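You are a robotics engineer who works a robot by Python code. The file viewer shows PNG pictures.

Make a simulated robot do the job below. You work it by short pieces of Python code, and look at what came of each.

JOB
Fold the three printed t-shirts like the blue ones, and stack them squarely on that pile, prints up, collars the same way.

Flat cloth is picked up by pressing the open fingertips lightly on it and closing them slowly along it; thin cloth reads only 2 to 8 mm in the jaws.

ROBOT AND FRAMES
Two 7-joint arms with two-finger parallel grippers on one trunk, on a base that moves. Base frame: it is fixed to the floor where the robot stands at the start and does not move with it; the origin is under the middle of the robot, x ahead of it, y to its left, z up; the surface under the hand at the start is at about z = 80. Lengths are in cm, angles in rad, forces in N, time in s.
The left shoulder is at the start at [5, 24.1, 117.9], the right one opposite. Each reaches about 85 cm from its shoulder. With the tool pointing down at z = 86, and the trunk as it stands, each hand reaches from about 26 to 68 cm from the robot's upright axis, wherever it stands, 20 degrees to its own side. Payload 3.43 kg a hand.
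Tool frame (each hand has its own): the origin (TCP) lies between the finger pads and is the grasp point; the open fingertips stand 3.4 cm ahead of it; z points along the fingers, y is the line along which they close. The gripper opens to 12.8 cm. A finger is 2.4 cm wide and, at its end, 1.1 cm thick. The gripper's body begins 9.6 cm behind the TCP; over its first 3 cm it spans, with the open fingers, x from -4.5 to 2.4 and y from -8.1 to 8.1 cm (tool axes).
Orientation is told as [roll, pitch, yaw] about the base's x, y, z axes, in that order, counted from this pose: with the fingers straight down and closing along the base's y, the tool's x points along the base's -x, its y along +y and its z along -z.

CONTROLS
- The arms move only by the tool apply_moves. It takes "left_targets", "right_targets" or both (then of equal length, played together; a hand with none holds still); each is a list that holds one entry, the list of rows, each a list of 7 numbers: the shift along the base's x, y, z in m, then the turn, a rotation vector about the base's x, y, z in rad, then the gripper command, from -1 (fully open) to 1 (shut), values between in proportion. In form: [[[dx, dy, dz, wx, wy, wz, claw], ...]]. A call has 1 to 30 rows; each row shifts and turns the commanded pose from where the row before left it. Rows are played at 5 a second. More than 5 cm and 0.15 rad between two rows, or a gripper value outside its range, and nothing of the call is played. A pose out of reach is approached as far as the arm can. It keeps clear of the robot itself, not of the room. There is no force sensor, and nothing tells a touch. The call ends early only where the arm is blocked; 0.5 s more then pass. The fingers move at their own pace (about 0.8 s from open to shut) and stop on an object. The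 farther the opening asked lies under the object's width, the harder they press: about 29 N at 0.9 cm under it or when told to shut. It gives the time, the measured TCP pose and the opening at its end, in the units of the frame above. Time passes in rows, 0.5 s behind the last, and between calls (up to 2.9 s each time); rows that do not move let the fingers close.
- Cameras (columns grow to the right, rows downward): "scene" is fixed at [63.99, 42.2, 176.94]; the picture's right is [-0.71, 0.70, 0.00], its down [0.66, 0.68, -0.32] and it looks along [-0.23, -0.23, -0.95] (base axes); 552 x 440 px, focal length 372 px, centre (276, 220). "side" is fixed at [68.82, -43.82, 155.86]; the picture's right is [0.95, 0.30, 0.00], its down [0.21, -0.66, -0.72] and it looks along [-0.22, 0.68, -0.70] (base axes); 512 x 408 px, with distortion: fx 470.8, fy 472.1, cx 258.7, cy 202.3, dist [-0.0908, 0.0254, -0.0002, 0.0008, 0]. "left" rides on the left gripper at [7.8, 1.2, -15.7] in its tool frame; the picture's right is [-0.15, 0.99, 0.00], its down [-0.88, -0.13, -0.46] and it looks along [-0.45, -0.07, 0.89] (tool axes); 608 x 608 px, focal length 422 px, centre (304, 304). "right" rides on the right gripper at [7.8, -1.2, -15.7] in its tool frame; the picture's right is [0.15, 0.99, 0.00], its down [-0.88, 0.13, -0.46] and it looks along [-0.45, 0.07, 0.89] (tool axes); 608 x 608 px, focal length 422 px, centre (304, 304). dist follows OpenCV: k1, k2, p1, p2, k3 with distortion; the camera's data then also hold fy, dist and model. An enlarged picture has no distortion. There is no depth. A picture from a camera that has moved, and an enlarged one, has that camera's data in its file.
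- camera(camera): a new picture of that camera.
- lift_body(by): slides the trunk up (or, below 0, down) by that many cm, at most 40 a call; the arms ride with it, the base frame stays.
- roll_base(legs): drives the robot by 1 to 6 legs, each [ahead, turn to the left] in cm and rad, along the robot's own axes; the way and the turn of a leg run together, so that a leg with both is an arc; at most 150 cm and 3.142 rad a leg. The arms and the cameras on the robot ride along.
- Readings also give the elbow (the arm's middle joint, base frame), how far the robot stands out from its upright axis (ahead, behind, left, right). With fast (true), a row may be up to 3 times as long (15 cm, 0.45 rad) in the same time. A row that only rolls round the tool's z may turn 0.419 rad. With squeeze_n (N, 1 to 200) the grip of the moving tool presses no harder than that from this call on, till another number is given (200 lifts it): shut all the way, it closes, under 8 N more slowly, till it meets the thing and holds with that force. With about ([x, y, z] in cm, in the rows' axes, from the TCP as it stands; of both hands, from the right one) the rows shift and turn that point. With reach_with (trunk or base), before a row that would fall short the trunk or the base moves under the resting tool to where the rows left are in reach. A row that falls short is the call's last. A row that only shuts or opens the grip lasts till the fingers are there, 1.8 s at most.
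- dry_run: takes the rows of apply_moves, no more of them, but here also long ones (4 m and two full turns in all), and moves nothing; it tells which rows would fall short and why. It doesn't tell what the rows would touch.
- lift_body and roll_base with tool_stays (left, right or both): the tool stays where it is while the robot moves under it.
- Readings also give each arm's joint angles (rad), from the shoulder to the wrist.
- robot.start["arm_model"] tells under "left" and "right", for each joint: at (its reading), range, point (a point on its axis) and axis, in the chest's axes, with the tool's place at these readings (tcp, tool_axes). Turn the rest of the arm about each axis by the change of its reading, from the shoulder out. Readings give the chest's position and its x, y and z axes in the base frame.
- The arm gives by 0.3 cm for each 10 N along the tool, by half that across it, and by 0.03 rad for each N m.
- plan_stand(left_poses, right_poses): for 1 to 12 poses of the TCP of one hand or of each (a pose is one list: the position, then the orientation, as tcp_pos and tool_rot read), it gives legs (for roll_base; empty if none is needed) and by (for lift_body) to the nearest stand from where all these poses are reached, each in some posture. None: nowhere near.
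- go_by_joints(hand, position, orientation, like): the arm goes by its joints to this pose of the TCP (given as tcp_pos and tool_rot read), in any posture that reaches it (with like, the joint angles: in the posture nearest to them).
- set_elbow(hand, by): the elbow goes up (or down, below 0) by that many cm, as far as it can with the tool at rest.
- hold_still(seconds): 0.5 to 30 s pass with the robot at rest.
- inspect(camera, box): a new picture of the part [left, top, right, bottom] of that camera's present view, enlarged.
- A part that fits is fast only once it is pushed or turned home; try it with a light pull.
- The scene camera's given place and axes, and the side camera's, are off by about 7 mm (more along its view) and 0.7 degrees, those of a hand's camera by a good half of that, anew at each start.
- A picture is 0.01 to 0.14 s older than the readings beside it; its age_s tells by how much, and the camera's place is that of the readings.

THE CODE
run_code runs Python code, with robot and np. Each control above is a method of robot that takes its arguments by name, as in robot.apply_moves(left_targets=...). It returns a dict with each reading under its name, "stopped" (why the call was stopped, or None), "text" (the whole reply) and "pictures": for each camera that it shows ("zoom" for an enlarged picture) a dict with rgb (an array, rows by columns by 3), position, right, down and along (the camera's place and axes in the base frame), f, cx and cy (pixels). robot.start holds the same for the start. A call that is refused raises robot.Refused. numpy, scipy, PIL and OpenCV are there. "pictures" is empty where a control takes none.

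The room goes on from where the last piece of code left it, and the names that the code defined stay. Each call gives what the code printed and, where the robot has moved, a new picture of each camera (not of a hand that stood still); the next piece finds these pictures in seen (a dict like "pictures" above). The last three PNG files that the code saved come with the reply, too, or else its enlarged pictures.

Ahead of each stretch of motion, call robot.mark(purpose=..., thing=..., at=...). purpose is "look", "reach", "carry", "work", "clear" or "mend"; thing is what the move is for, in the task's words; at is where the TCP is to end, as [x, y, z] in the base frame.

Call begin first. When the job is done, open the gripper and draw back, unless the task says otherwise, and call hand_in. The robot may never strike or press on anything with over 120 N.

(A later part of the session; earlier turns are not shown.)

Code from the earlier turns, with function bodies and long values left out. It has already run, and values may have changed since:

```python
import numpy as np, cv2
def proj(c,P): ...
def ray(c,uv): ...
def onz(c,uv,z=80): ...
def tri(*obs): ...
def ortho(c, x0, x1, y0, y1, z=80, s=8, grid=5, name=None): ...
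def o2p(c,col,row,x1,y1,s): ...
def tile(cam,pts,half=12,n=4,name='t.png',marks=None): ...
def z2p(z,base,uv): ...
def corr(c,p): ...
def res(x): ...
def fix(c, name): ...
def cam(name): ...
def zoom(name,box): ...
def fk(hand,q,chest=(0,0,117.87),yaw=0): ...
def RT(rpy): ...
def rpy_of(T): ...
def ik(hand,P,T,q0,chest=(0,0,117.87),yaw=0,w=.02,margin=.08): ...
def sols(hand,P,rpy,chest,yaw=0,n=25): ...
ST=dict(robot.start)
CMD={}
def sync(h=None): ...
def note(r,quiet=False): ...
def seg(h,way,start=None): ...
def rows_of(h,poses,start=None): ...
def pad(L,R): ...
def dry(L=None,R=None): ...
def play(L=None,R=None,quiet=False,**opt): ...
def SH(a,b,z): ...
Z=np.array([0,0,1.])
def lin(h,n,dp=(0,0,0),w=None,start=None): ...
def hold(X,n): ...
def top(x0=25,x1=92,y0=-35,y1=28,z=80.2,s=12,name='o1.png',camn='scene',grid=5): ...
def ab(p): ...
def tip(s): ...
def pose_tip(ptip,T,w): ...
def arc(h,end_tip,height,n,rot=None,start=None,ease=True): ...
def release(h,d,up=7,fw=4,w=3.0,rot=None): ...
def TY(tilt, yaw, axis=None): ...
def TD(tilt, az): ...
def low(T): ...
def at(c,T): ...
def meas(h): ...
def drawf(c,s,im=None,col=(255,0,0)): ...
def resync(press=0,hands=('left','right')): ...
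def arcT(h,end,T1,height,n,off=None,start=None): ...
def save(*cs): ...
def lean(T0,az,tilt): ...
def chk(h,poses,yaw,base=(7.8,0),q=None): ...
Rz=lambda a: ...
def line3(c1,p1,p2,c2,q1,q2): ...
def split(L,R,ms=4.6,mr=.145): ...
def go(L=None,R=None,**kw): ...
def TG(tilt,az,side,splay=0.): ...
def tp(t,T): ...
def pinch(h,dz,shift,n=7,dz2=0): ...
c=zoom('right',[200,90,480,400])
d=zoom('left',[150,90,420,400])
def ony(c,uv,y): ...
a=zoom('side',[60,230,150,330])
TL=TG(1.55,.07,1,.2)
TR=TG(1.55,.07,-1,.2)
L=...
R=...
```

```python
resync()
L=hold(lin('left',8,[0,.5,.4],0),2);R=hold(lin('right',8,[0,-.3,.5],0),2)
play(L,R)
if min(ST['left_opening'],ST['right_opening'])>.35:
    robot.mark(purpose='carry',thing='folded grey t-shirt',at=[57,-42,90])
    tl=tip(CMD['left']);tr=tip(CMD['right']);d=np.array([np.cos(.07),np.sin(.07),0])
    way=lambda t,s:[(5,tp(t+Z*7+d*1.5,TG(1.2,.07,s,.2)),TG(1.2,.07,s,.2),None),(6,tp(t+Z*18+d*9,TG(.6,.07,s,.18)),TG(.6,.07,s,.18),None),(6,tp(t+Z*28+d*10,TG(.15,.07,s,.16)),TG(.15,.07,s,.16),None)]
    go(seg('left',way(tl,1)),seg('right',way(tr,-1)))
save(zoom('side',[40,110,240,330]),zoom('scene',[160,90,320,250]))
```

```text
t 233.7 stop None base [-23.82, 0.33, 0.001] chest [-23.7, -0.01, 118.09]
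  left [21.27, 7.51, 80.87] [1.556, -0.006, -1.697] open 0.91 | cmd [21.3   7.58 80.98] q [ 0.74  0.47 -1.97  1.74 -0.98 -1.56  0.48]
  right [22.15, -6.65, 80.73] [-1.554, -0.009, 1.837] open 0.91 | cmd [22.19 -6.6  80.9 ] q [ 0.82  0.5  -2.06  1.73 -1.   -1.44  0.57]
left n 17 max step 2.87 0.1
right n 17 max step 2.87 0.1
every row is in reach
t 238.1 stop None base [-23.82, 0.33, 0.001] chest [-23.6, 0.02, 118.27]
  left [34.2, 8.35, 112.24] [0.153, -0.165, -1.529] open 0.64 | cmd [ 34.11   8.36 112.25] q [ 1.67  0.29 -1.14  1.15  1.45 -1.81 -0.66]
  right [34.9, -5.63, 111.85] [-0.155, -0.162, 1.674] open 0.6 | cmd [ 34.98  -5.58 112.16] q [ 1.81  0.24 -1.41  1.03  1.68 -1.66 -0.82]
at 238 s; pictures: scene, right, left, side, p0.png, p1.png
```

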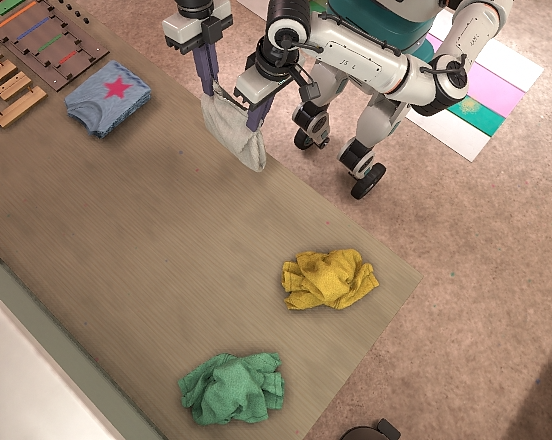

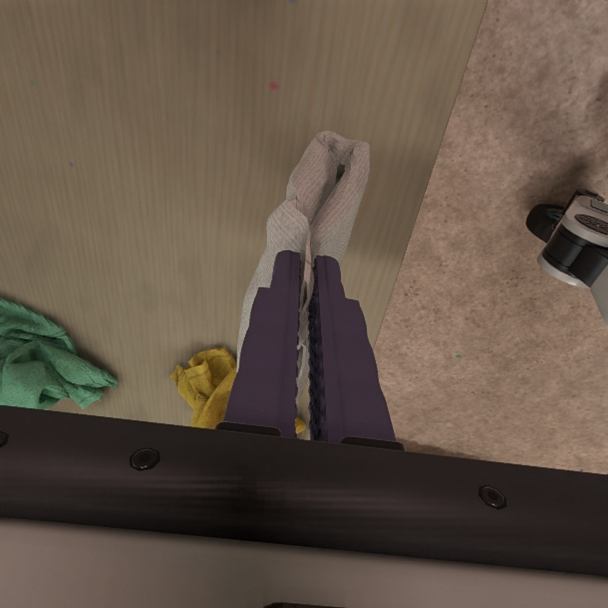

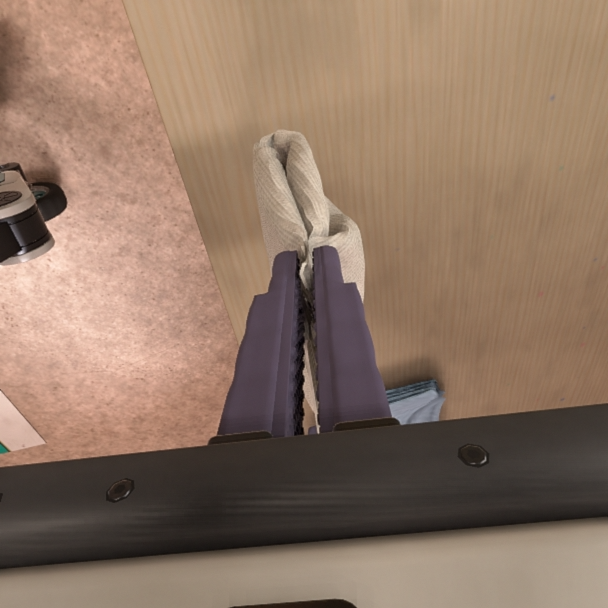

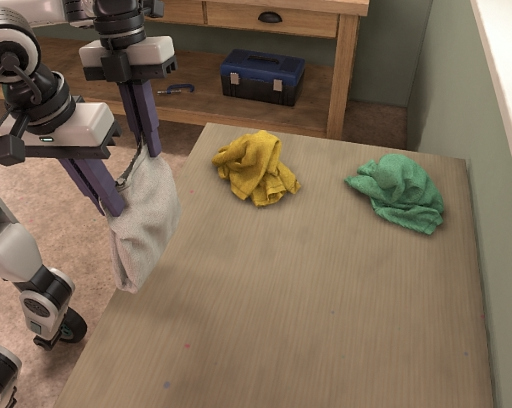

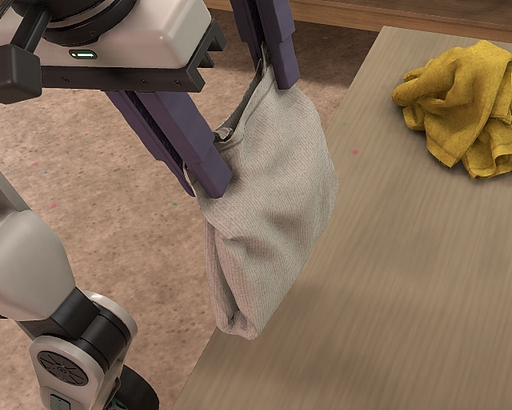

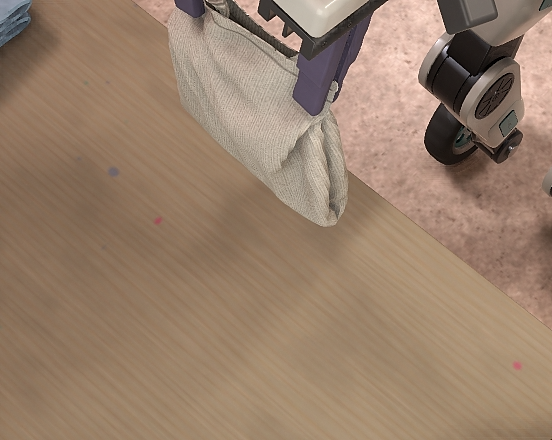

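```python
zp3=zoom('scene',[55,50,165,145]); ortho(zp3,30,68,-62,-28,z=83.1,s=20,name='o1.png')
ortho(cam('scene'),-110,60,-190,60,z=0,s=3.5,grid=10,name='o2.png')
print(tri((zoom('side',[40,110,240,330]),(240,338)),(cam('right'),(330,133))))
print(tip(meas('left')),tip(meas('right')))
```

```text
(array([36.68, -8.24, 93.9 ]), [0.28, 0.28])
[ 34.74   7.82 108.93] [ 35.37  -5.04 108.53]
at 238 s; pictures: o1.png, o2.png
```

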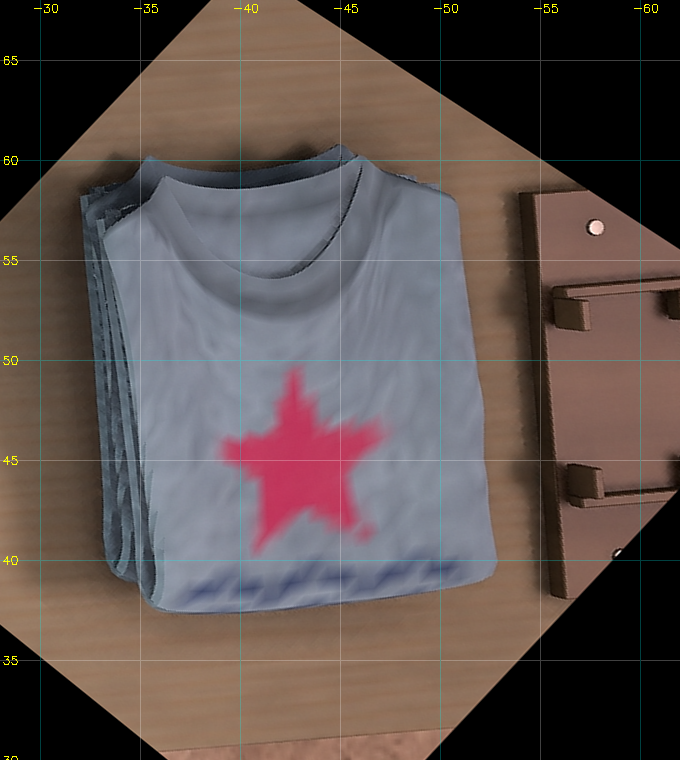

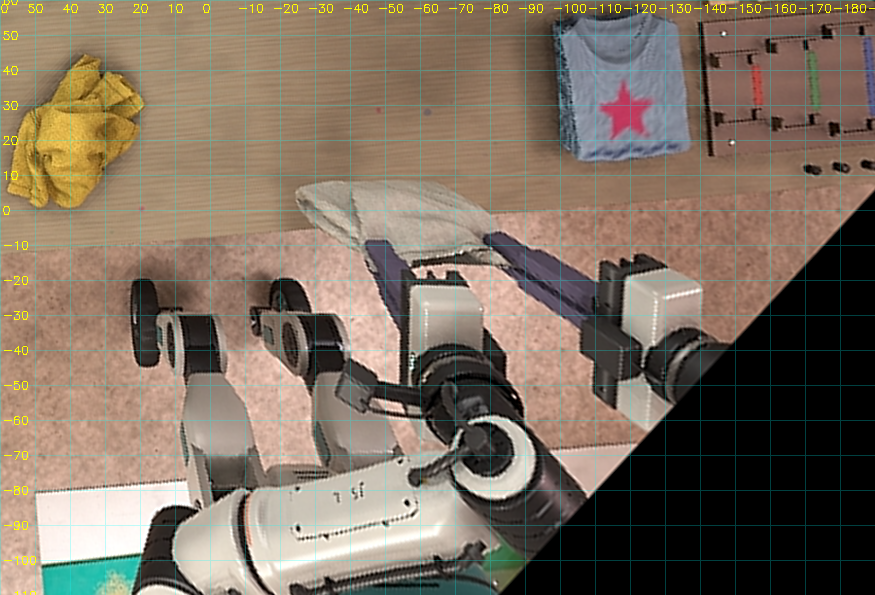

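```python
resync()
def drive_to(x,y,h,last=14):
    bx,by,bh=ST['robot x, y, heading']
    mx,my=x-last*np.cos(h),y-last*np.sin(h); d=np.arctan2(my-by,mx-bx); w=lambda a:(a+np.pi)%(2*np.pi)-np.pi
    return [[0,float(w(d-bh))],[float(np.hypot(mx-bx,my-by)),0],[0,float(w(h-d))]]+([[float(last),0]] if last else [])
tl=tip(CMD['left']);tr=tip(CMD['right']);mid=(tl+tr)/2;half=np.linalg.norm((tl-tr)[:2])/2;print(half)
def pair(c,az,tilt,sp=.16,hw=None):
    hw=half if hw is None else hw; n=np.array([-np.sin(az),np.cos(az),0])
    out=[]
    for s in(1,-1):
        T=TG(tilt,az,s,sp); out.append((tp(np.array(c)+s*hw*n,T),T))
    return out
def pairseg(way):
    L=seg('left',[(n,p[0][0],p[0][1],w) for n,p,w in way]);R=seg('right',[(n,p[1][0],p[1][1],w) for n,p,w in way]);return L,R
go(*pairseg([(10,pair([9.5,0,108],0,.05),None)]))
legs=drive_to(8.5,-47.3,np.radians(6));print(legs)
note(robot.roll_base(legs=legs));resync()
print(tip(meas('left')),tip(meas('right')))
```

```text
6.436197027313189
left n 10 max step 2.49 0.012
right n 10 max step 2.56 0.013
every row is in reach
t 241.5 stop None base [-23.82, 0.33, 0.001] chest [-23.61, 0.01, 118.22]
  left [9.06, 6.85, 111.36] [0.053, -0.159, -1.579] open 0.64 | cmd [  9.33   6.98 111.35] q [ 1.78  0.56 -1.2   2.09  1.92 -1.74  0.05]
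  right [9.22, -6.94, 111.47] [-0.049, -0.155, 1.58] open 0.6 | cmd [  9.33  -6.98 111.35] q [ 1.87  0.58 -1.3   2.08  1.96 -1.66  0.01]
[[0, -1.213263742845836], [52.42709323736917, 0], [0, 1.316983497965496], [14.0, 0]]
t 252.2 stop None base [8.08, -47.45, 0.11] chest [8.29, -47.47, 118.15]
  left [40.13, -37.09, 111.46] [0.045, -0.155, -1.467] open 0.61 | cmd [  9.33   6.98 111.35] q [ 1.78  0.56 -1.2   2.08  1.92 -1.74  0.04]
  right [41.67, -50.74, 111.33] [-0.045, -0.156, 1.685] open 0.59 | cmd [  9.33  -6.98 111.35] q [ 1.87  0.58 -1.3   2.08  1.96 -1.66  0.02]
[ 40.34 -37.6  108.1 ] [ 41.76 -50.2  107.97]
at 252 s; pictures: scene, right, left, side
```

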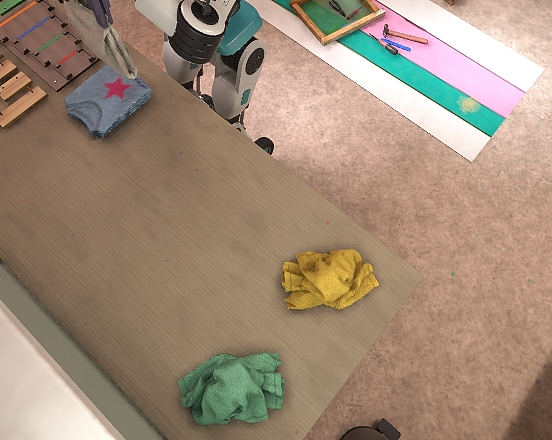

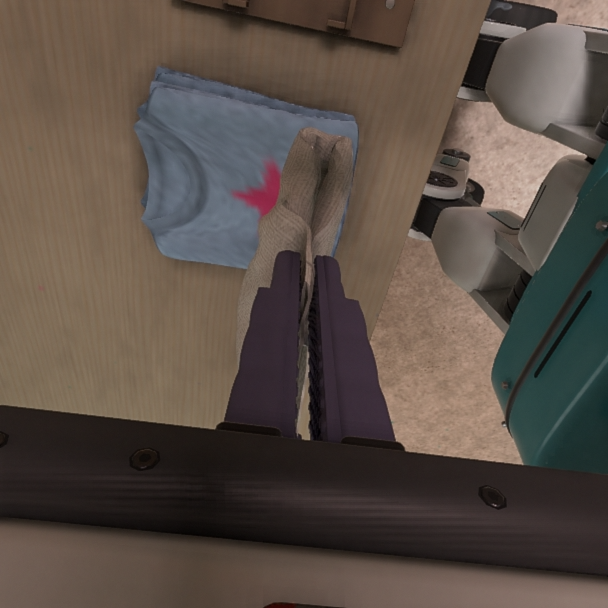

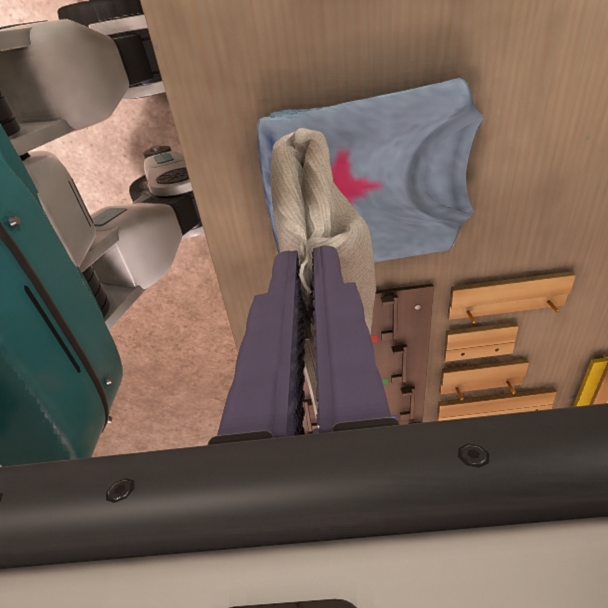

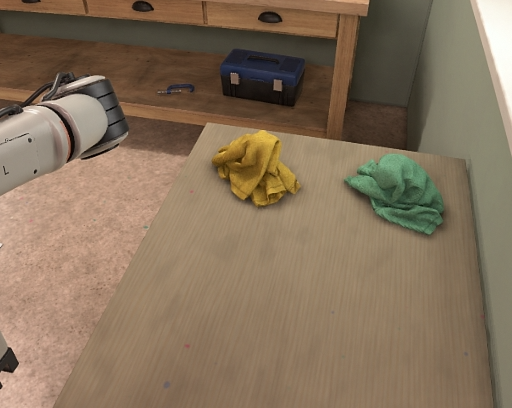

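```python
Ln=cam('left');Rn=cam('right');Sn=zoom('scene',[60,0,170,140]);save(Sn)
print('shoulder L',tri((Ln,(462,79)),(Rn,(160,257))),'shoulder R',tri((Ln,(451,249)),(Rn,(154,86))))
print('collar L',tri((Ln,(483,120)),(Rn,(141,219))),'collar R',tri((Ln,(474,215)),(Rn,(136,124))))
print('fold L',onz(Ln,(259,120),82.5),'fold R',onz(Rn,(357,122),82.5))
for z in(89,90,91): print(z,onz(Ln,(300,130),z).round(1),onz(Rn,(327,133),z).round(1),onz(cam('scene'),(132,78),z).round(1))
```

```text
shoulder L (array([ 56.2 , -33.05,  83.73]), [0.09, 0.09]) shoulder R (array([ 58.21, -50.69,  83.11]), [0.13, 0.13])
collar L (array([ 58.98, -36.79,  83.05]), [0.12, 0.12]) collar R (array([ 60.03, -46.72,  82.85]), [0.28, 0.28])
fold L [ 37.62 -35.87  82.5 ] fold R [ 39.19 -52.61  82.5 ]
89 [ 41.1 -35.4  89. ] [ 41.9 -52.4  89. ] [ 40.7 -37.7  89. ]
90 [ 41.1 -35.2  90. ] [ 42.  -52.6  90. ] [ 40.9 -36.8  90. ]
91 [ 41.1 -35.   91. ] [ 42.  -52.9  91. ] [ 41.2 -35.9  91. ]
at 253 s; pictures: p0.png
```

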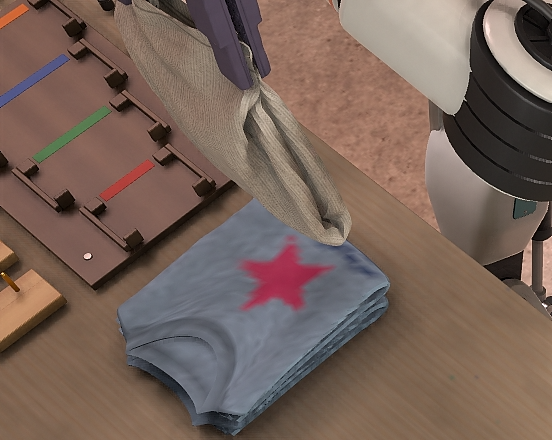

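```python
AZ=np.radians(6.2)
def PP(x,z,y0=-43.15): return [x,y0+(x-48)*np.tan(AZ),z]
robot.mark(purpose='carry',thing='folded grey t-shirt, onto the pile',at=PP(57.7,87.7))
way=[(5,pair(PP(38.8,102),AZ,.05),None),(3,pair(PP(41.5,100.3),AZ,-.08),None),(5,pair(PP(50,95.3),AZ,-.35),None),(5,pair(PP(54.8,88.5),AZ,-.55),None),(3,pair(PP(55.7,85.3),AZ,-.62),None)]
go(*pairseg(way))
print(tip(meas('left')),tip(meas('right')))
Sn=zoom('scene',[40,40,170,150]);save(Sn)
```

```text
left n 21 max step 2.4 0.054
right n 21 max step 2.4 0.054
every row is in reach
t 258.0 stop None base [8.34, -47.65, 0.108] chest [8.16, -47.4, 118.42]
  left [56.84, -35.2, 88.33] [-0.631, -0.136, -1.364] open 0.6 | cmd [ 56.89 -35.17  88.03] q [ 1.36 -0.05 -1.44  0.34  1.78 -1.92 -1.08]
  right [58.36, -48.93, 88.34] [0.628, -0.139, 1.583] open 0.6 | cmd [ 58.39 -49.04  88.03] q [ 1.37 -0.03 -1.53  0.38  1.87 -1.9  -1.06]
[ 54.95 -35.98  85.61] [ 56.36 -48.57  85.62]
at 258 s; pictures: scene, right, left, side, p0.png
```

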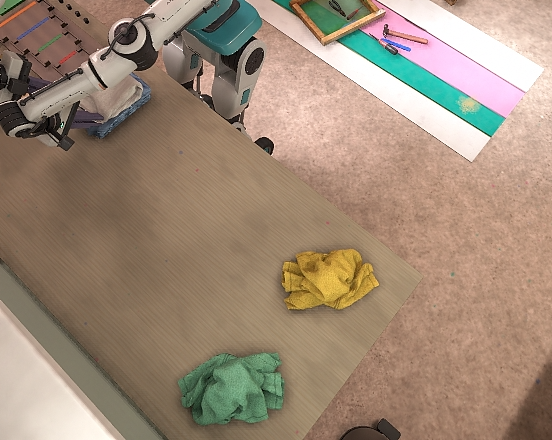

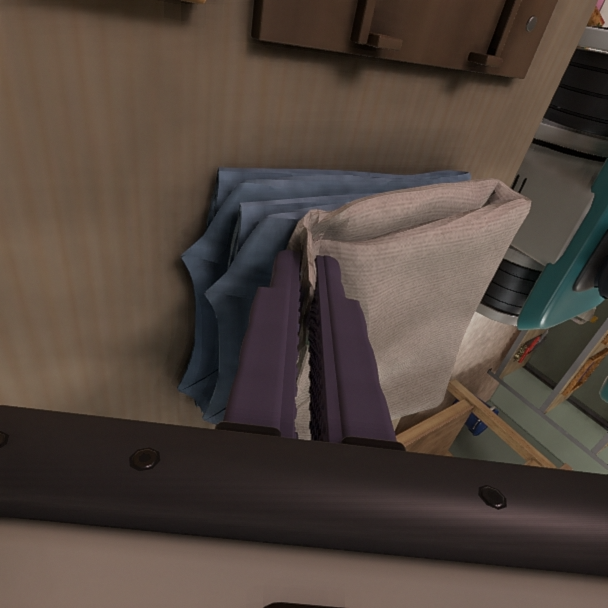

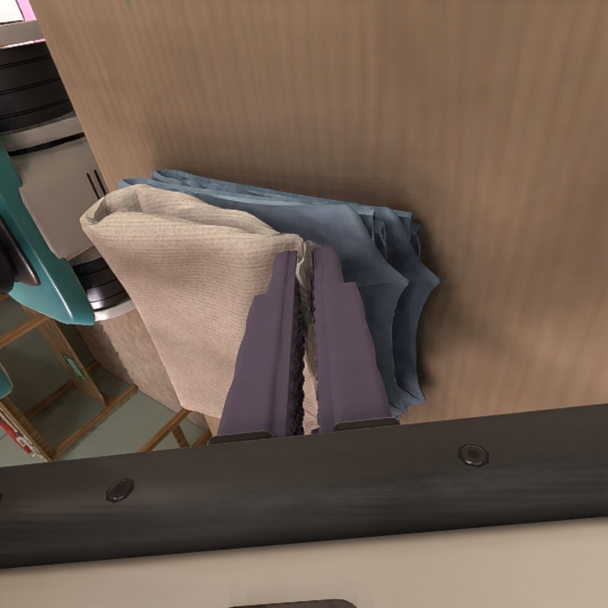

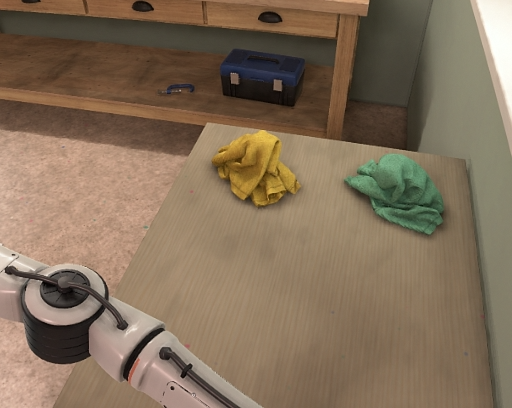

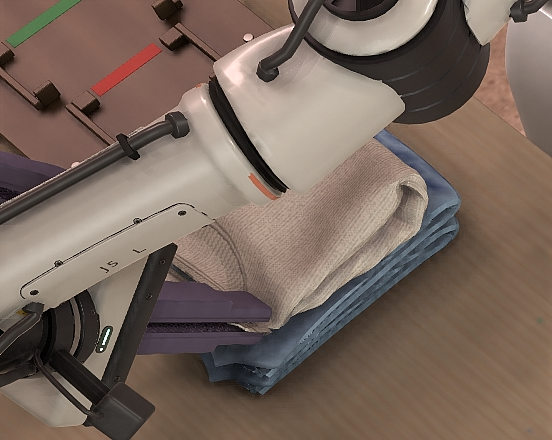

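```python
c=zoom('right',[290,160,560,440]);d=zoom('left',[60,160,330,440]);e=zoom('scene',[85,70,150,130]);save(c,d,e)
```

```text
at 258 s; pictures: p0.png, p1.png, p2.png
```

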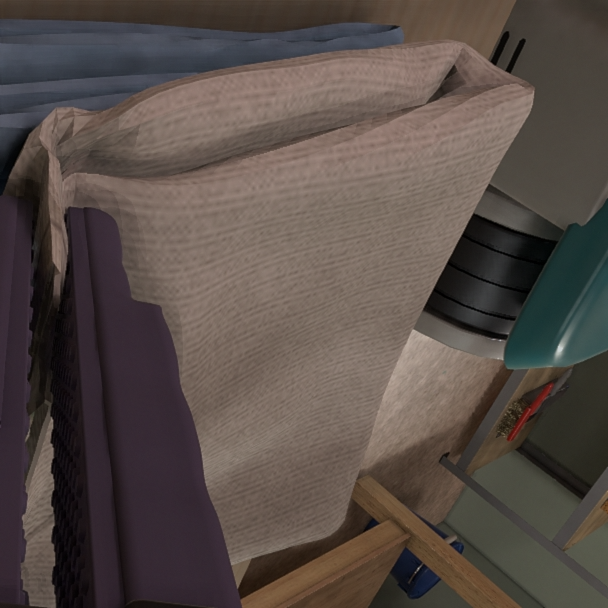

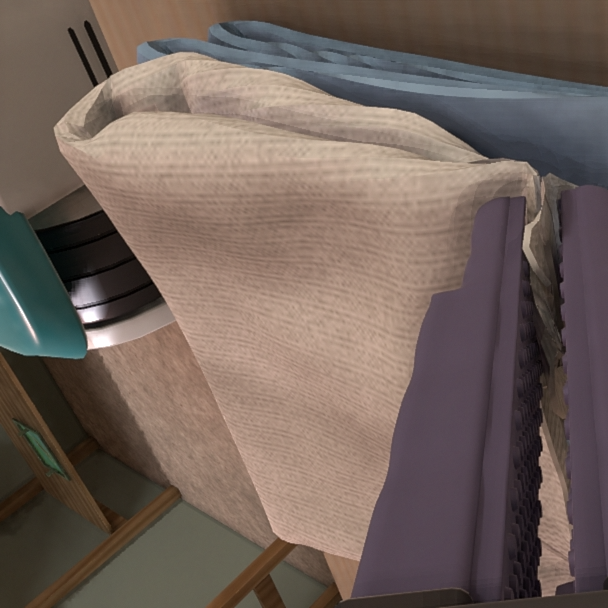

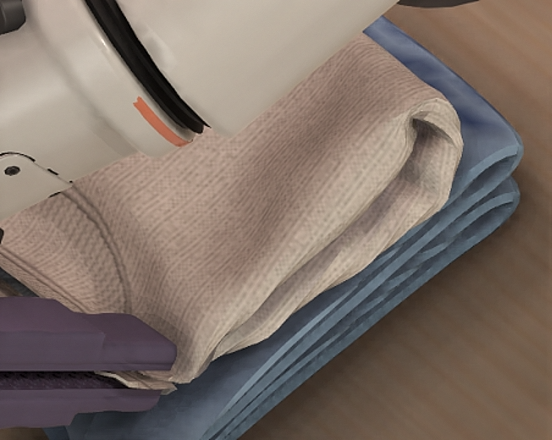

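```python
print('fold top L',tri((d,(57,130)),(e,(425,100))),'fold low L',tri((d,(187,55)),(e,(448,203))))
print('fold top R',tri((c,(533,90)),(d,(283,540))),'fold top L',tri((c,(338,533)),(d,(60,145))))
print('blue fold L',tri((d,(140,48)),(e,(521,152))))
```

```text
fold top L (array([ 40.47, -35.58,  88.22]), [0.1, 0.1]) fold low L (array([ 41.85, -34.51,  84.44]), [0.07, 0.07])
fold top R (array([ 42.56, -53.3 ,  87.52]), [0.01, 0.01]) fold top L (array([ 40.5 , -35.9 ,  88.31]), [0.04, 0.04])
blue fold L (array([ 37.91, -35.44,  83.41]), [0.16, 0.16])
at 258 s; pictures: none, as the robot has not moved
```

```python
resync()
robot.mark(purpose='clear',thing='folded grey t-shirt',at=PP(58,100))
way=[(3,pair(PP(56.0,85.7),AZ,-.6),3.0),(1,pair(PP(56.1,85.8),AZ,-.58),3.0),(5,pair(PP(60.5,87.0),AZ,-.35),3.0),(3,pair(PP(62,91),AZ,-.15),3.0),(7,pair(PP(55,99),AZ,.1,hw=13),5.0)]
go(*pairseg(way))
Ln=cam('left');Rn=cam('right');Sn=zoom('scene',[45,40,165,150]);save(Sn)
im=ortho(zoom('left',[60,60,560,460]),32,66,-58,-28,z=86.5,s=20,grid=0,name='o1.png')
```

```text
left n 19 max step 2.7 0.067
right n 19 max step 2.71 0.067
every row is in reach
t 262.4 stop None base [8.34, -47.65, 0.108] chest [8.28, -47.43, 118.12]
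  left [53.24, -28.85, 102.06] [0.106, -0.152, -1.475] open 5.04 | cmd [ 53.2  -28.96 102.34] q [ 1.62  0.71 -1.4   1.83  1.63 -1.57 -0.45]
  right [56.36, -56.01, 102.18] [-0.105, -0.151, 1.684] open 4.96 | cmd [ 56.13 -55.89 102.34] q [ 1.71  0.72 -1.52  1.82  1.68 -1.5  -0.46]
at 262 s; pictures: scene, right, left, side, p0.png, o1.png
```

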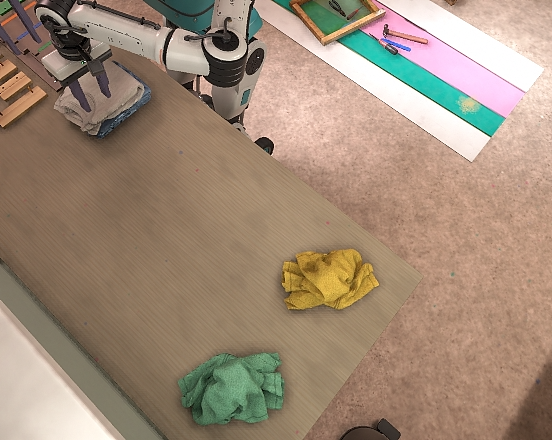

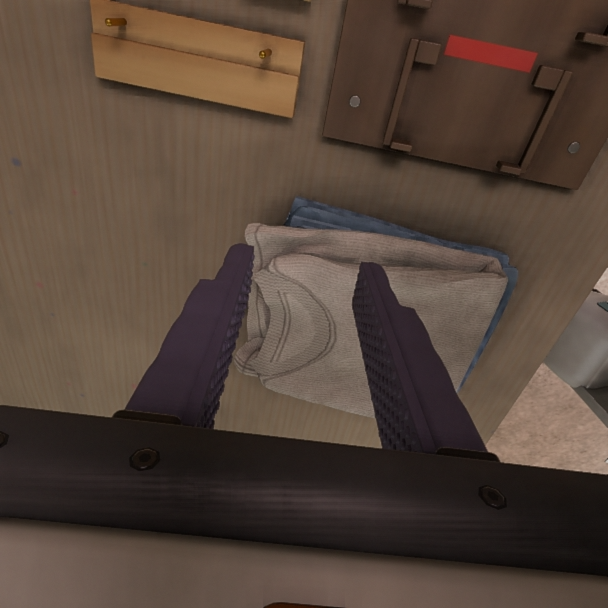

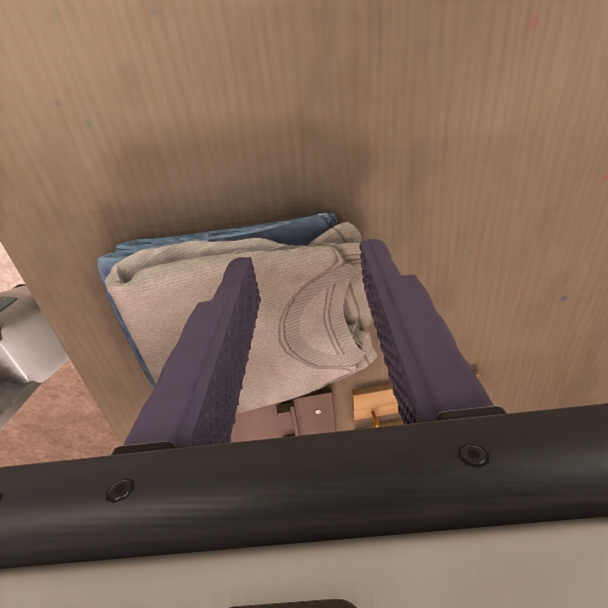

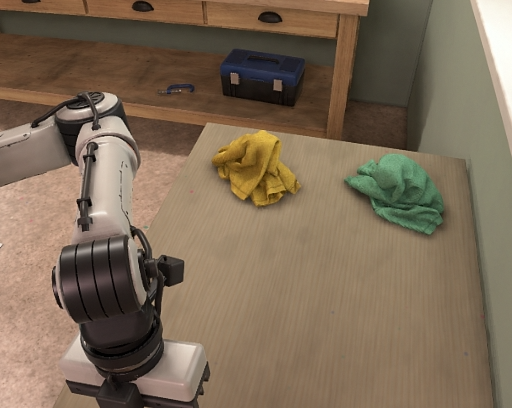

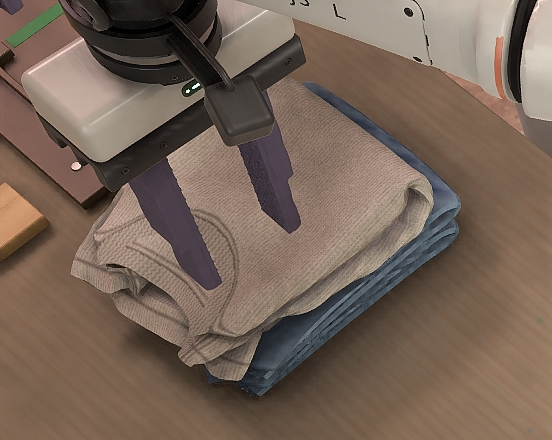

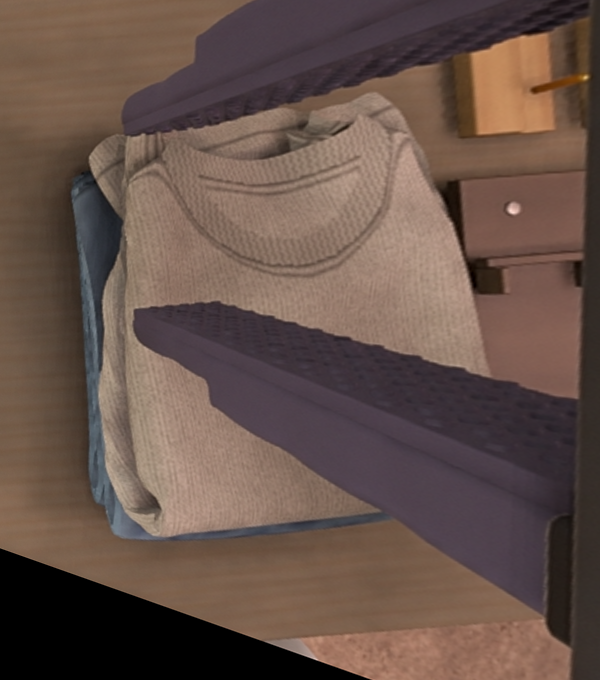

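```python
print('before',tri((Ln,(107,281)),(Sn,(414,185))),tri((Ln,(330,333)),(Rn,(274,320))), tri((Ln,(282,325)),(Rn,(335,335))))
resync()
robot.mark(purpose='work',thing='folded grey t-shirt, pat it flat',at=PP(44.5,87.5))
way=[(7,pair(PP(44.6,91),AZ,0,hw=6.6),5.5),(4,pair(PP(44.4,84.2),AZ,0,hw=6.6),5.5),(2,pair(PP(44.4,84.2),AZ,0,hw=6.6),5.5),(4,pair(PP(44.6,91),AZ,0,hw=6.6),5.5),(6,pair(PP(47,100),AZ,.05,hw=13),5.5)]
go(*pairseg(way))
Ln=cam('left');Rn=cam('right');Sn=zoom('scene',[45,40,165,150]);save(Sn)
```

```text
before (array([ 40.77, -33.88,  89.35]), [0.23, 0.23]) (array([ 57.28, -43.06,  86.63]), [0.5, 0.5]) (array([ 52.3 , -42.42,  85.63]), [0.25, 0.25])
left n 23 max step 2.83 0.015
right n 23 max step 2.87 0.015
every row is in reach
t 267.9 stop None base [8.34, -47.65, 0.108] chest [8.29, -47.32, 118.19]
  left [45.22, -29.92, 103.29] [0.054, -0.164, -1.477] open 5.4 | cmd [ 45.37 -29.81 103.35] q [ 1.64  0.8  -1.36  2.08  1.74 -1.6  -0.28]
  right [48.05, -56.71, 103.38] [-0.05, -0.161, 1.691] open 5.46 | cmd [ 48.3  -56.74 103.35] q [ 1.75  0.82 -1.48  2.09  1.78 -1.53 -0.28]
at 268 s; pictures: scene, right, left, side, p0.png
```

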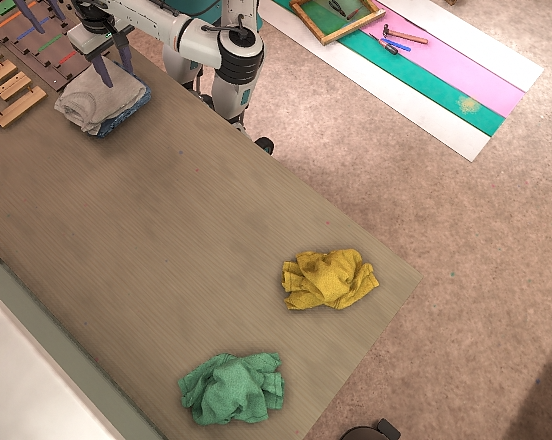

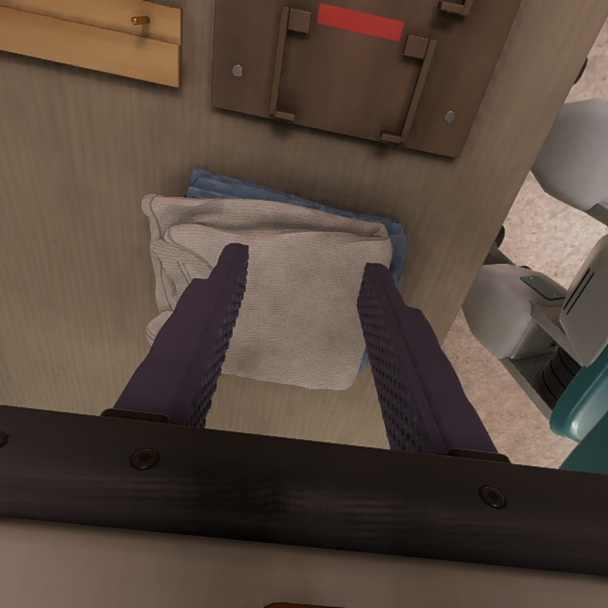

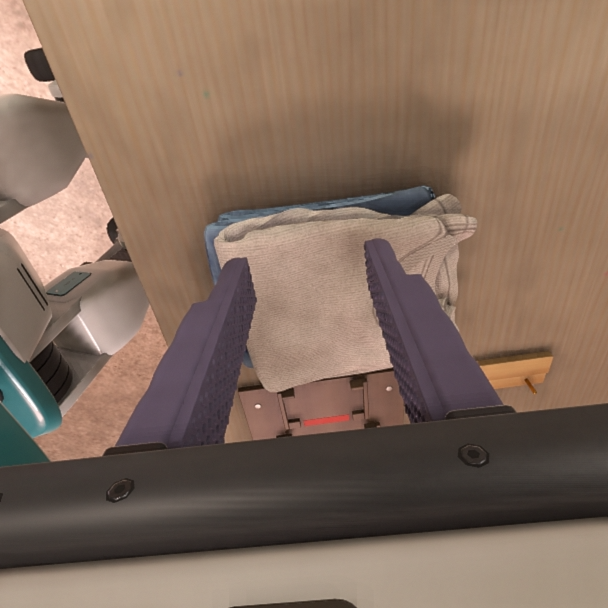

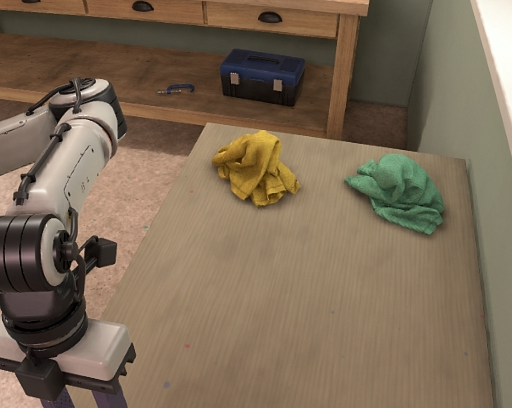

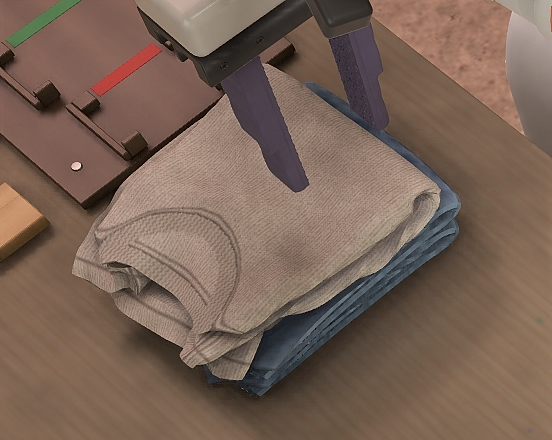

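```python
print('fold top L',tri((Ln,(216,240)),(Sn,(418,192)),(Rn,(349,388))),'fold top R',tri((Ln,(266,390)),(Rn,(391,242))))
print('collar L',tri((Ln,(476,222)),(Sn,(183,358))),'hem R',tri((Rn,(146,197)),(Sn,(72,272))),'shoulder L',tri((Ln,(438,220)),(Sn,(241,334))))
ortho(Sn,30,68,-62,-28,z=86.5,s=20,name='o1.png');
```

```text
fold top L (array([ 39.42, -35.6 ,  86.02]), [0.57, 0.89, 0.42]) fold top R (array([ 41.32, -52.85,  86.21]), [0.05, 0.05])
collar L (array([ 60.46, -35.44,  86.13]), [0.29, 0.29]) hem R (array([ 62.01, -49.5 ,  83.55]), [0.12, 0.12]) shoulder L (array([ 56.68, -34.31,  86.71]), [0.15, 0.15])
at 268 s; pictures: o1.png
```

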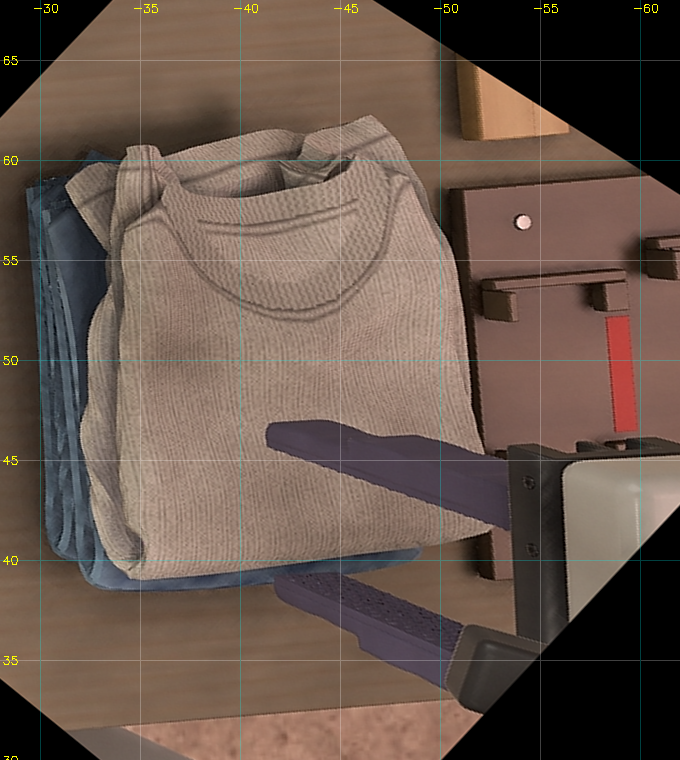

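```python
def enh(c,g=1.0):
    im=c['rgb'] if isinstance(c,dict) else c
    lab=cv2.cvtColor(np.ascontiguousarray(im),cv2.COLOR_RGB2LAB); lab[...,0]=cv2.createCLAHE(3.0,(4,4)).apply(lab[...,0]); return cv2.cvtColor(lab,cv2.COLOR_LAB2RGB)
def big(c,k=1.7): 
    im=enh(c); return cv2.resize(im,None,fx=k,fy=k,interpolation=cv2.INTER_CUBIC)
ys=zoom('scene',[276,238,384,320]);yd=zoom('side',[205,124,305,210]);gd=zoom('side',[342,148,450,238])
save(big(ys),big(yd),big(gd))
```

```text
at 268 s; pictures: p0.png, p1.png, p2.png
```

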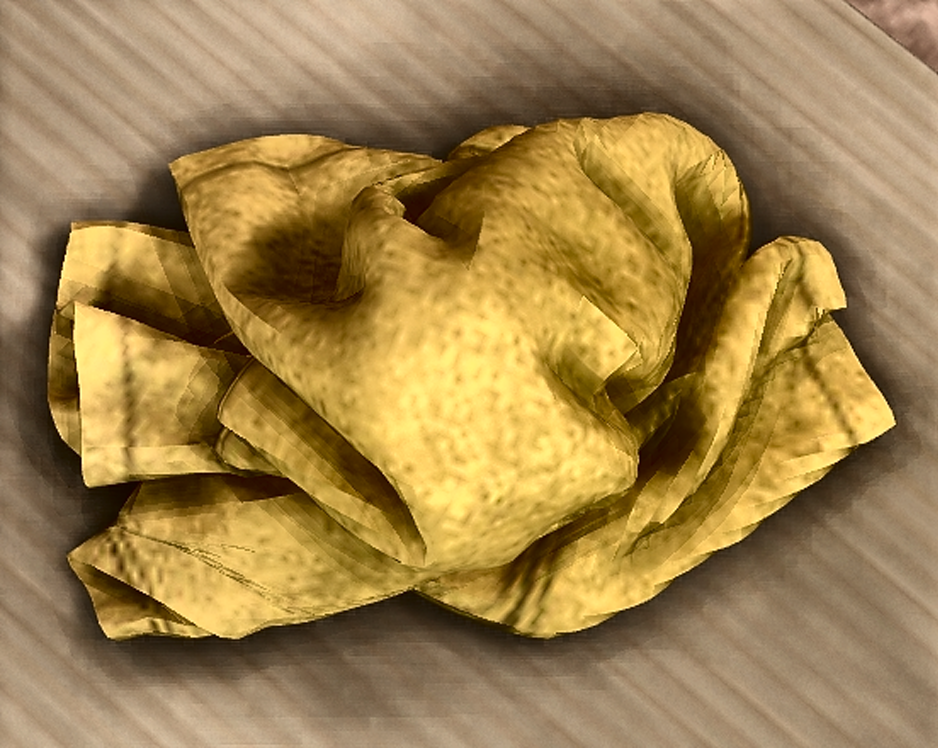

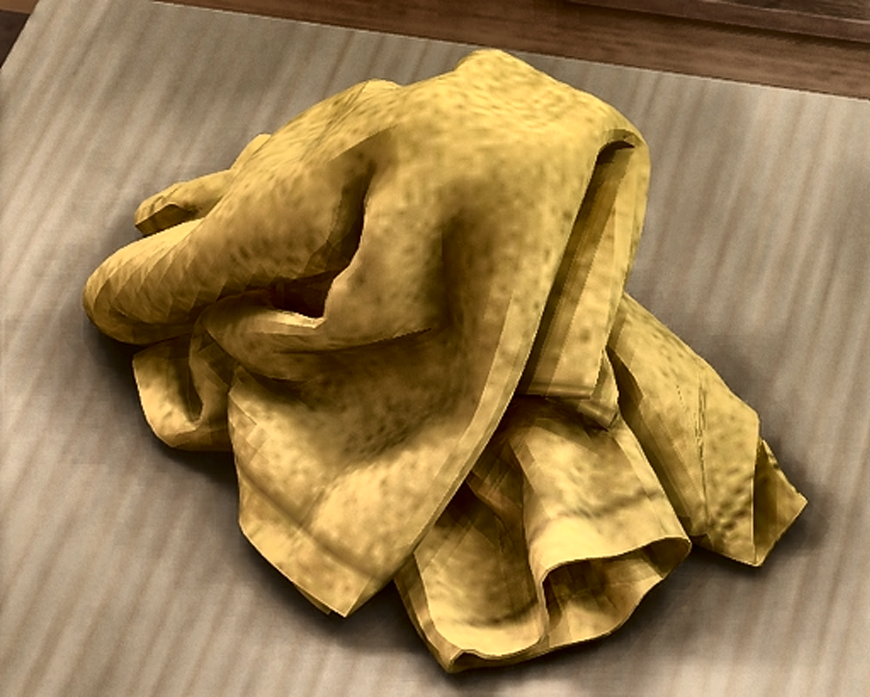

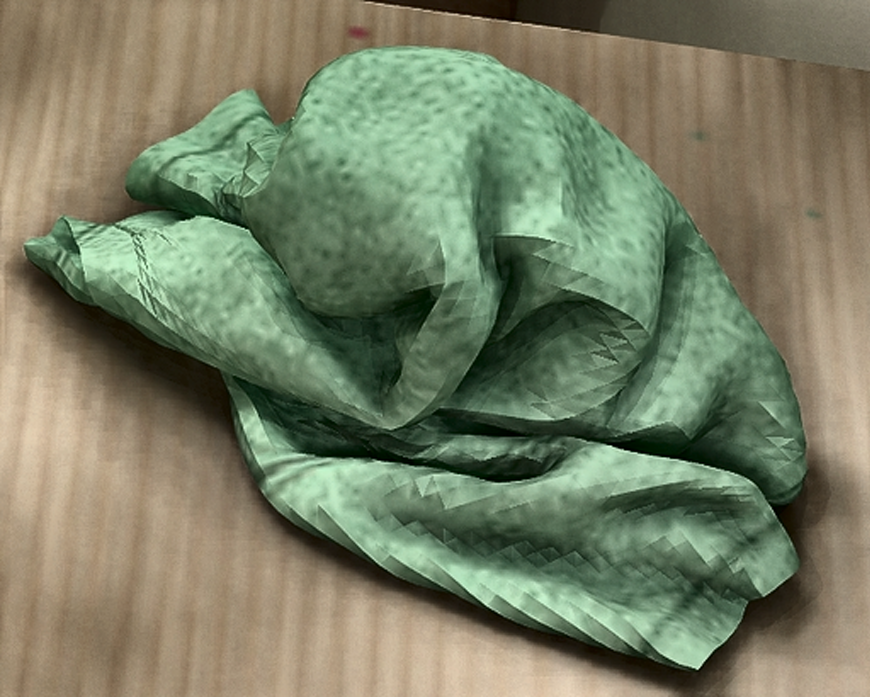

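```python
k=1.7
def U2(p): return (p[0]/k,p[1]/k)
tipA=tri((ys,U2((170,163))),(yd,U2((345,616))));print('tip',tipA)
print('hem kink',tri((ys,U2((295,133))),(yd,U2((241,532)))))
print('seam',line3(ys,U2((185,220)),U2((215,300)),yd,U2((400,565)),U2((470,470))))
print('top',tri((ys,U2((425,560))),(yd,U2((632,140)))))
print('sleeve d tip',onz(ys,U2((895,425)),80.5))
ortho(ys,26,56,24,56,z=82,s=25,grid=1,name='o1.png');
```

```text
tip (array([41.99, 29.98, 80.72]), [0.05, 0.05])
hem kink (array([38.41, 31.97, 81.1 ]), [0.21, 0.21])
seam [array([42.99, 31.59, 81.26]), array([44.58, 34.13, 83.69])]
top (array([46.5 , 43.4 , 88.82]), [0.12, 0.12])
sleeve d tip [32.02 50.62 80.5 ]
at 268 s; pictures: o1.png
```

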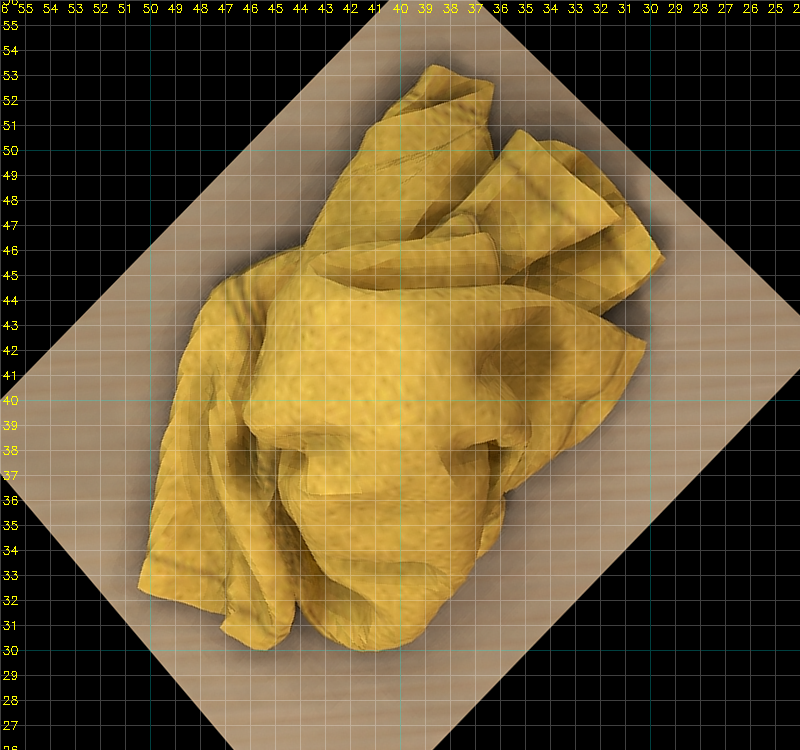

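```python
robot.mark(purpose='reach',thing='yellow t-shirt, hem corner',at=[41.6,31.4,83.6])
def legs_between(x,y,h,back=14,last=0,reverse=False):
    bx,by,bh=ST['robot x, y, heading']; w=lambda a:float((a+np.pi)%(2*np.pi)-np.pi)
    sx,sy=bx-back*np.cos(bh),by-back*np.sin(bh); mx,my=x-last*np.cos(h),y-last*np.sin(h)
    d=np.arctan2(my-sy,mx-sx); D=float(np.hypot(mx-sx,my-sy))
    if reverse: d+=np.pi; D=-D
    return ([[-back,0]] if back else [])+[[0,w(d-bh)],[D,0],[0,w(h-d)]]+([[last,0]] if last else [])
legs=legs_between(-6,0,0.0,back=14);print(legs)
note(robot.roll_base(legs=legs));resync()
TL=RT([0,0,np.radians(-165)])
L=seg('left',[(12,[41.4,30.5,93],TL,4.0)])
go(L)
d=zoom('left',[120,100,480,460]);save(d)
```

```text
[[-14, 0], [0, 1.4713717209297386], [49.16086995556287, 0], [0, -1.5793717209297389]]
t 279.2 stop None base [-7.54, 0.48, 0.036] chest [-7.28, 0.29, 118.16]
  left [31.0, 14.89, 103.32] [0.049, -0.161, -1.554] open 5.4 | cmd [ 45.37 -29.81 103.35] q [ 1.64  0.8  -1.36  2.08  1.74 -1.6  -0.28]
  right [31.69, -12.02, 103.29] [-0.049, -0.159, 1.611] open 5.46 | cmd [ 48.3  -56.74 103.35] q [ 1.75  0.81 -1.48  2.08  1.78 -1.53 -0.29]
left n 12 max step 1.78 0.112
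every row is in reach
t 282.3 stop None base [-7.54, 0.48, 0.036] chest [-7.2, 0.23, 118.32]
  left [41.51, 30.54, 93.03] [0.001, 0.001, -2.881] open 4.41 | cmd [41.4 30.5 93. ] q [ 1.46  0.9  -1.47  1.63  1.5  -1.59 -2.19]
  right [31.69, -12.05, 103.29] [-0.049, -0.159, 1.611] open 5.46 | cmd [ 31.69 -12.02 103.29] q [ 1.74  0.81 -1.48  2.08  1.78 -1.53 -0.29]
at 282 s; pictures: scene, right, left, side, p0.png
```

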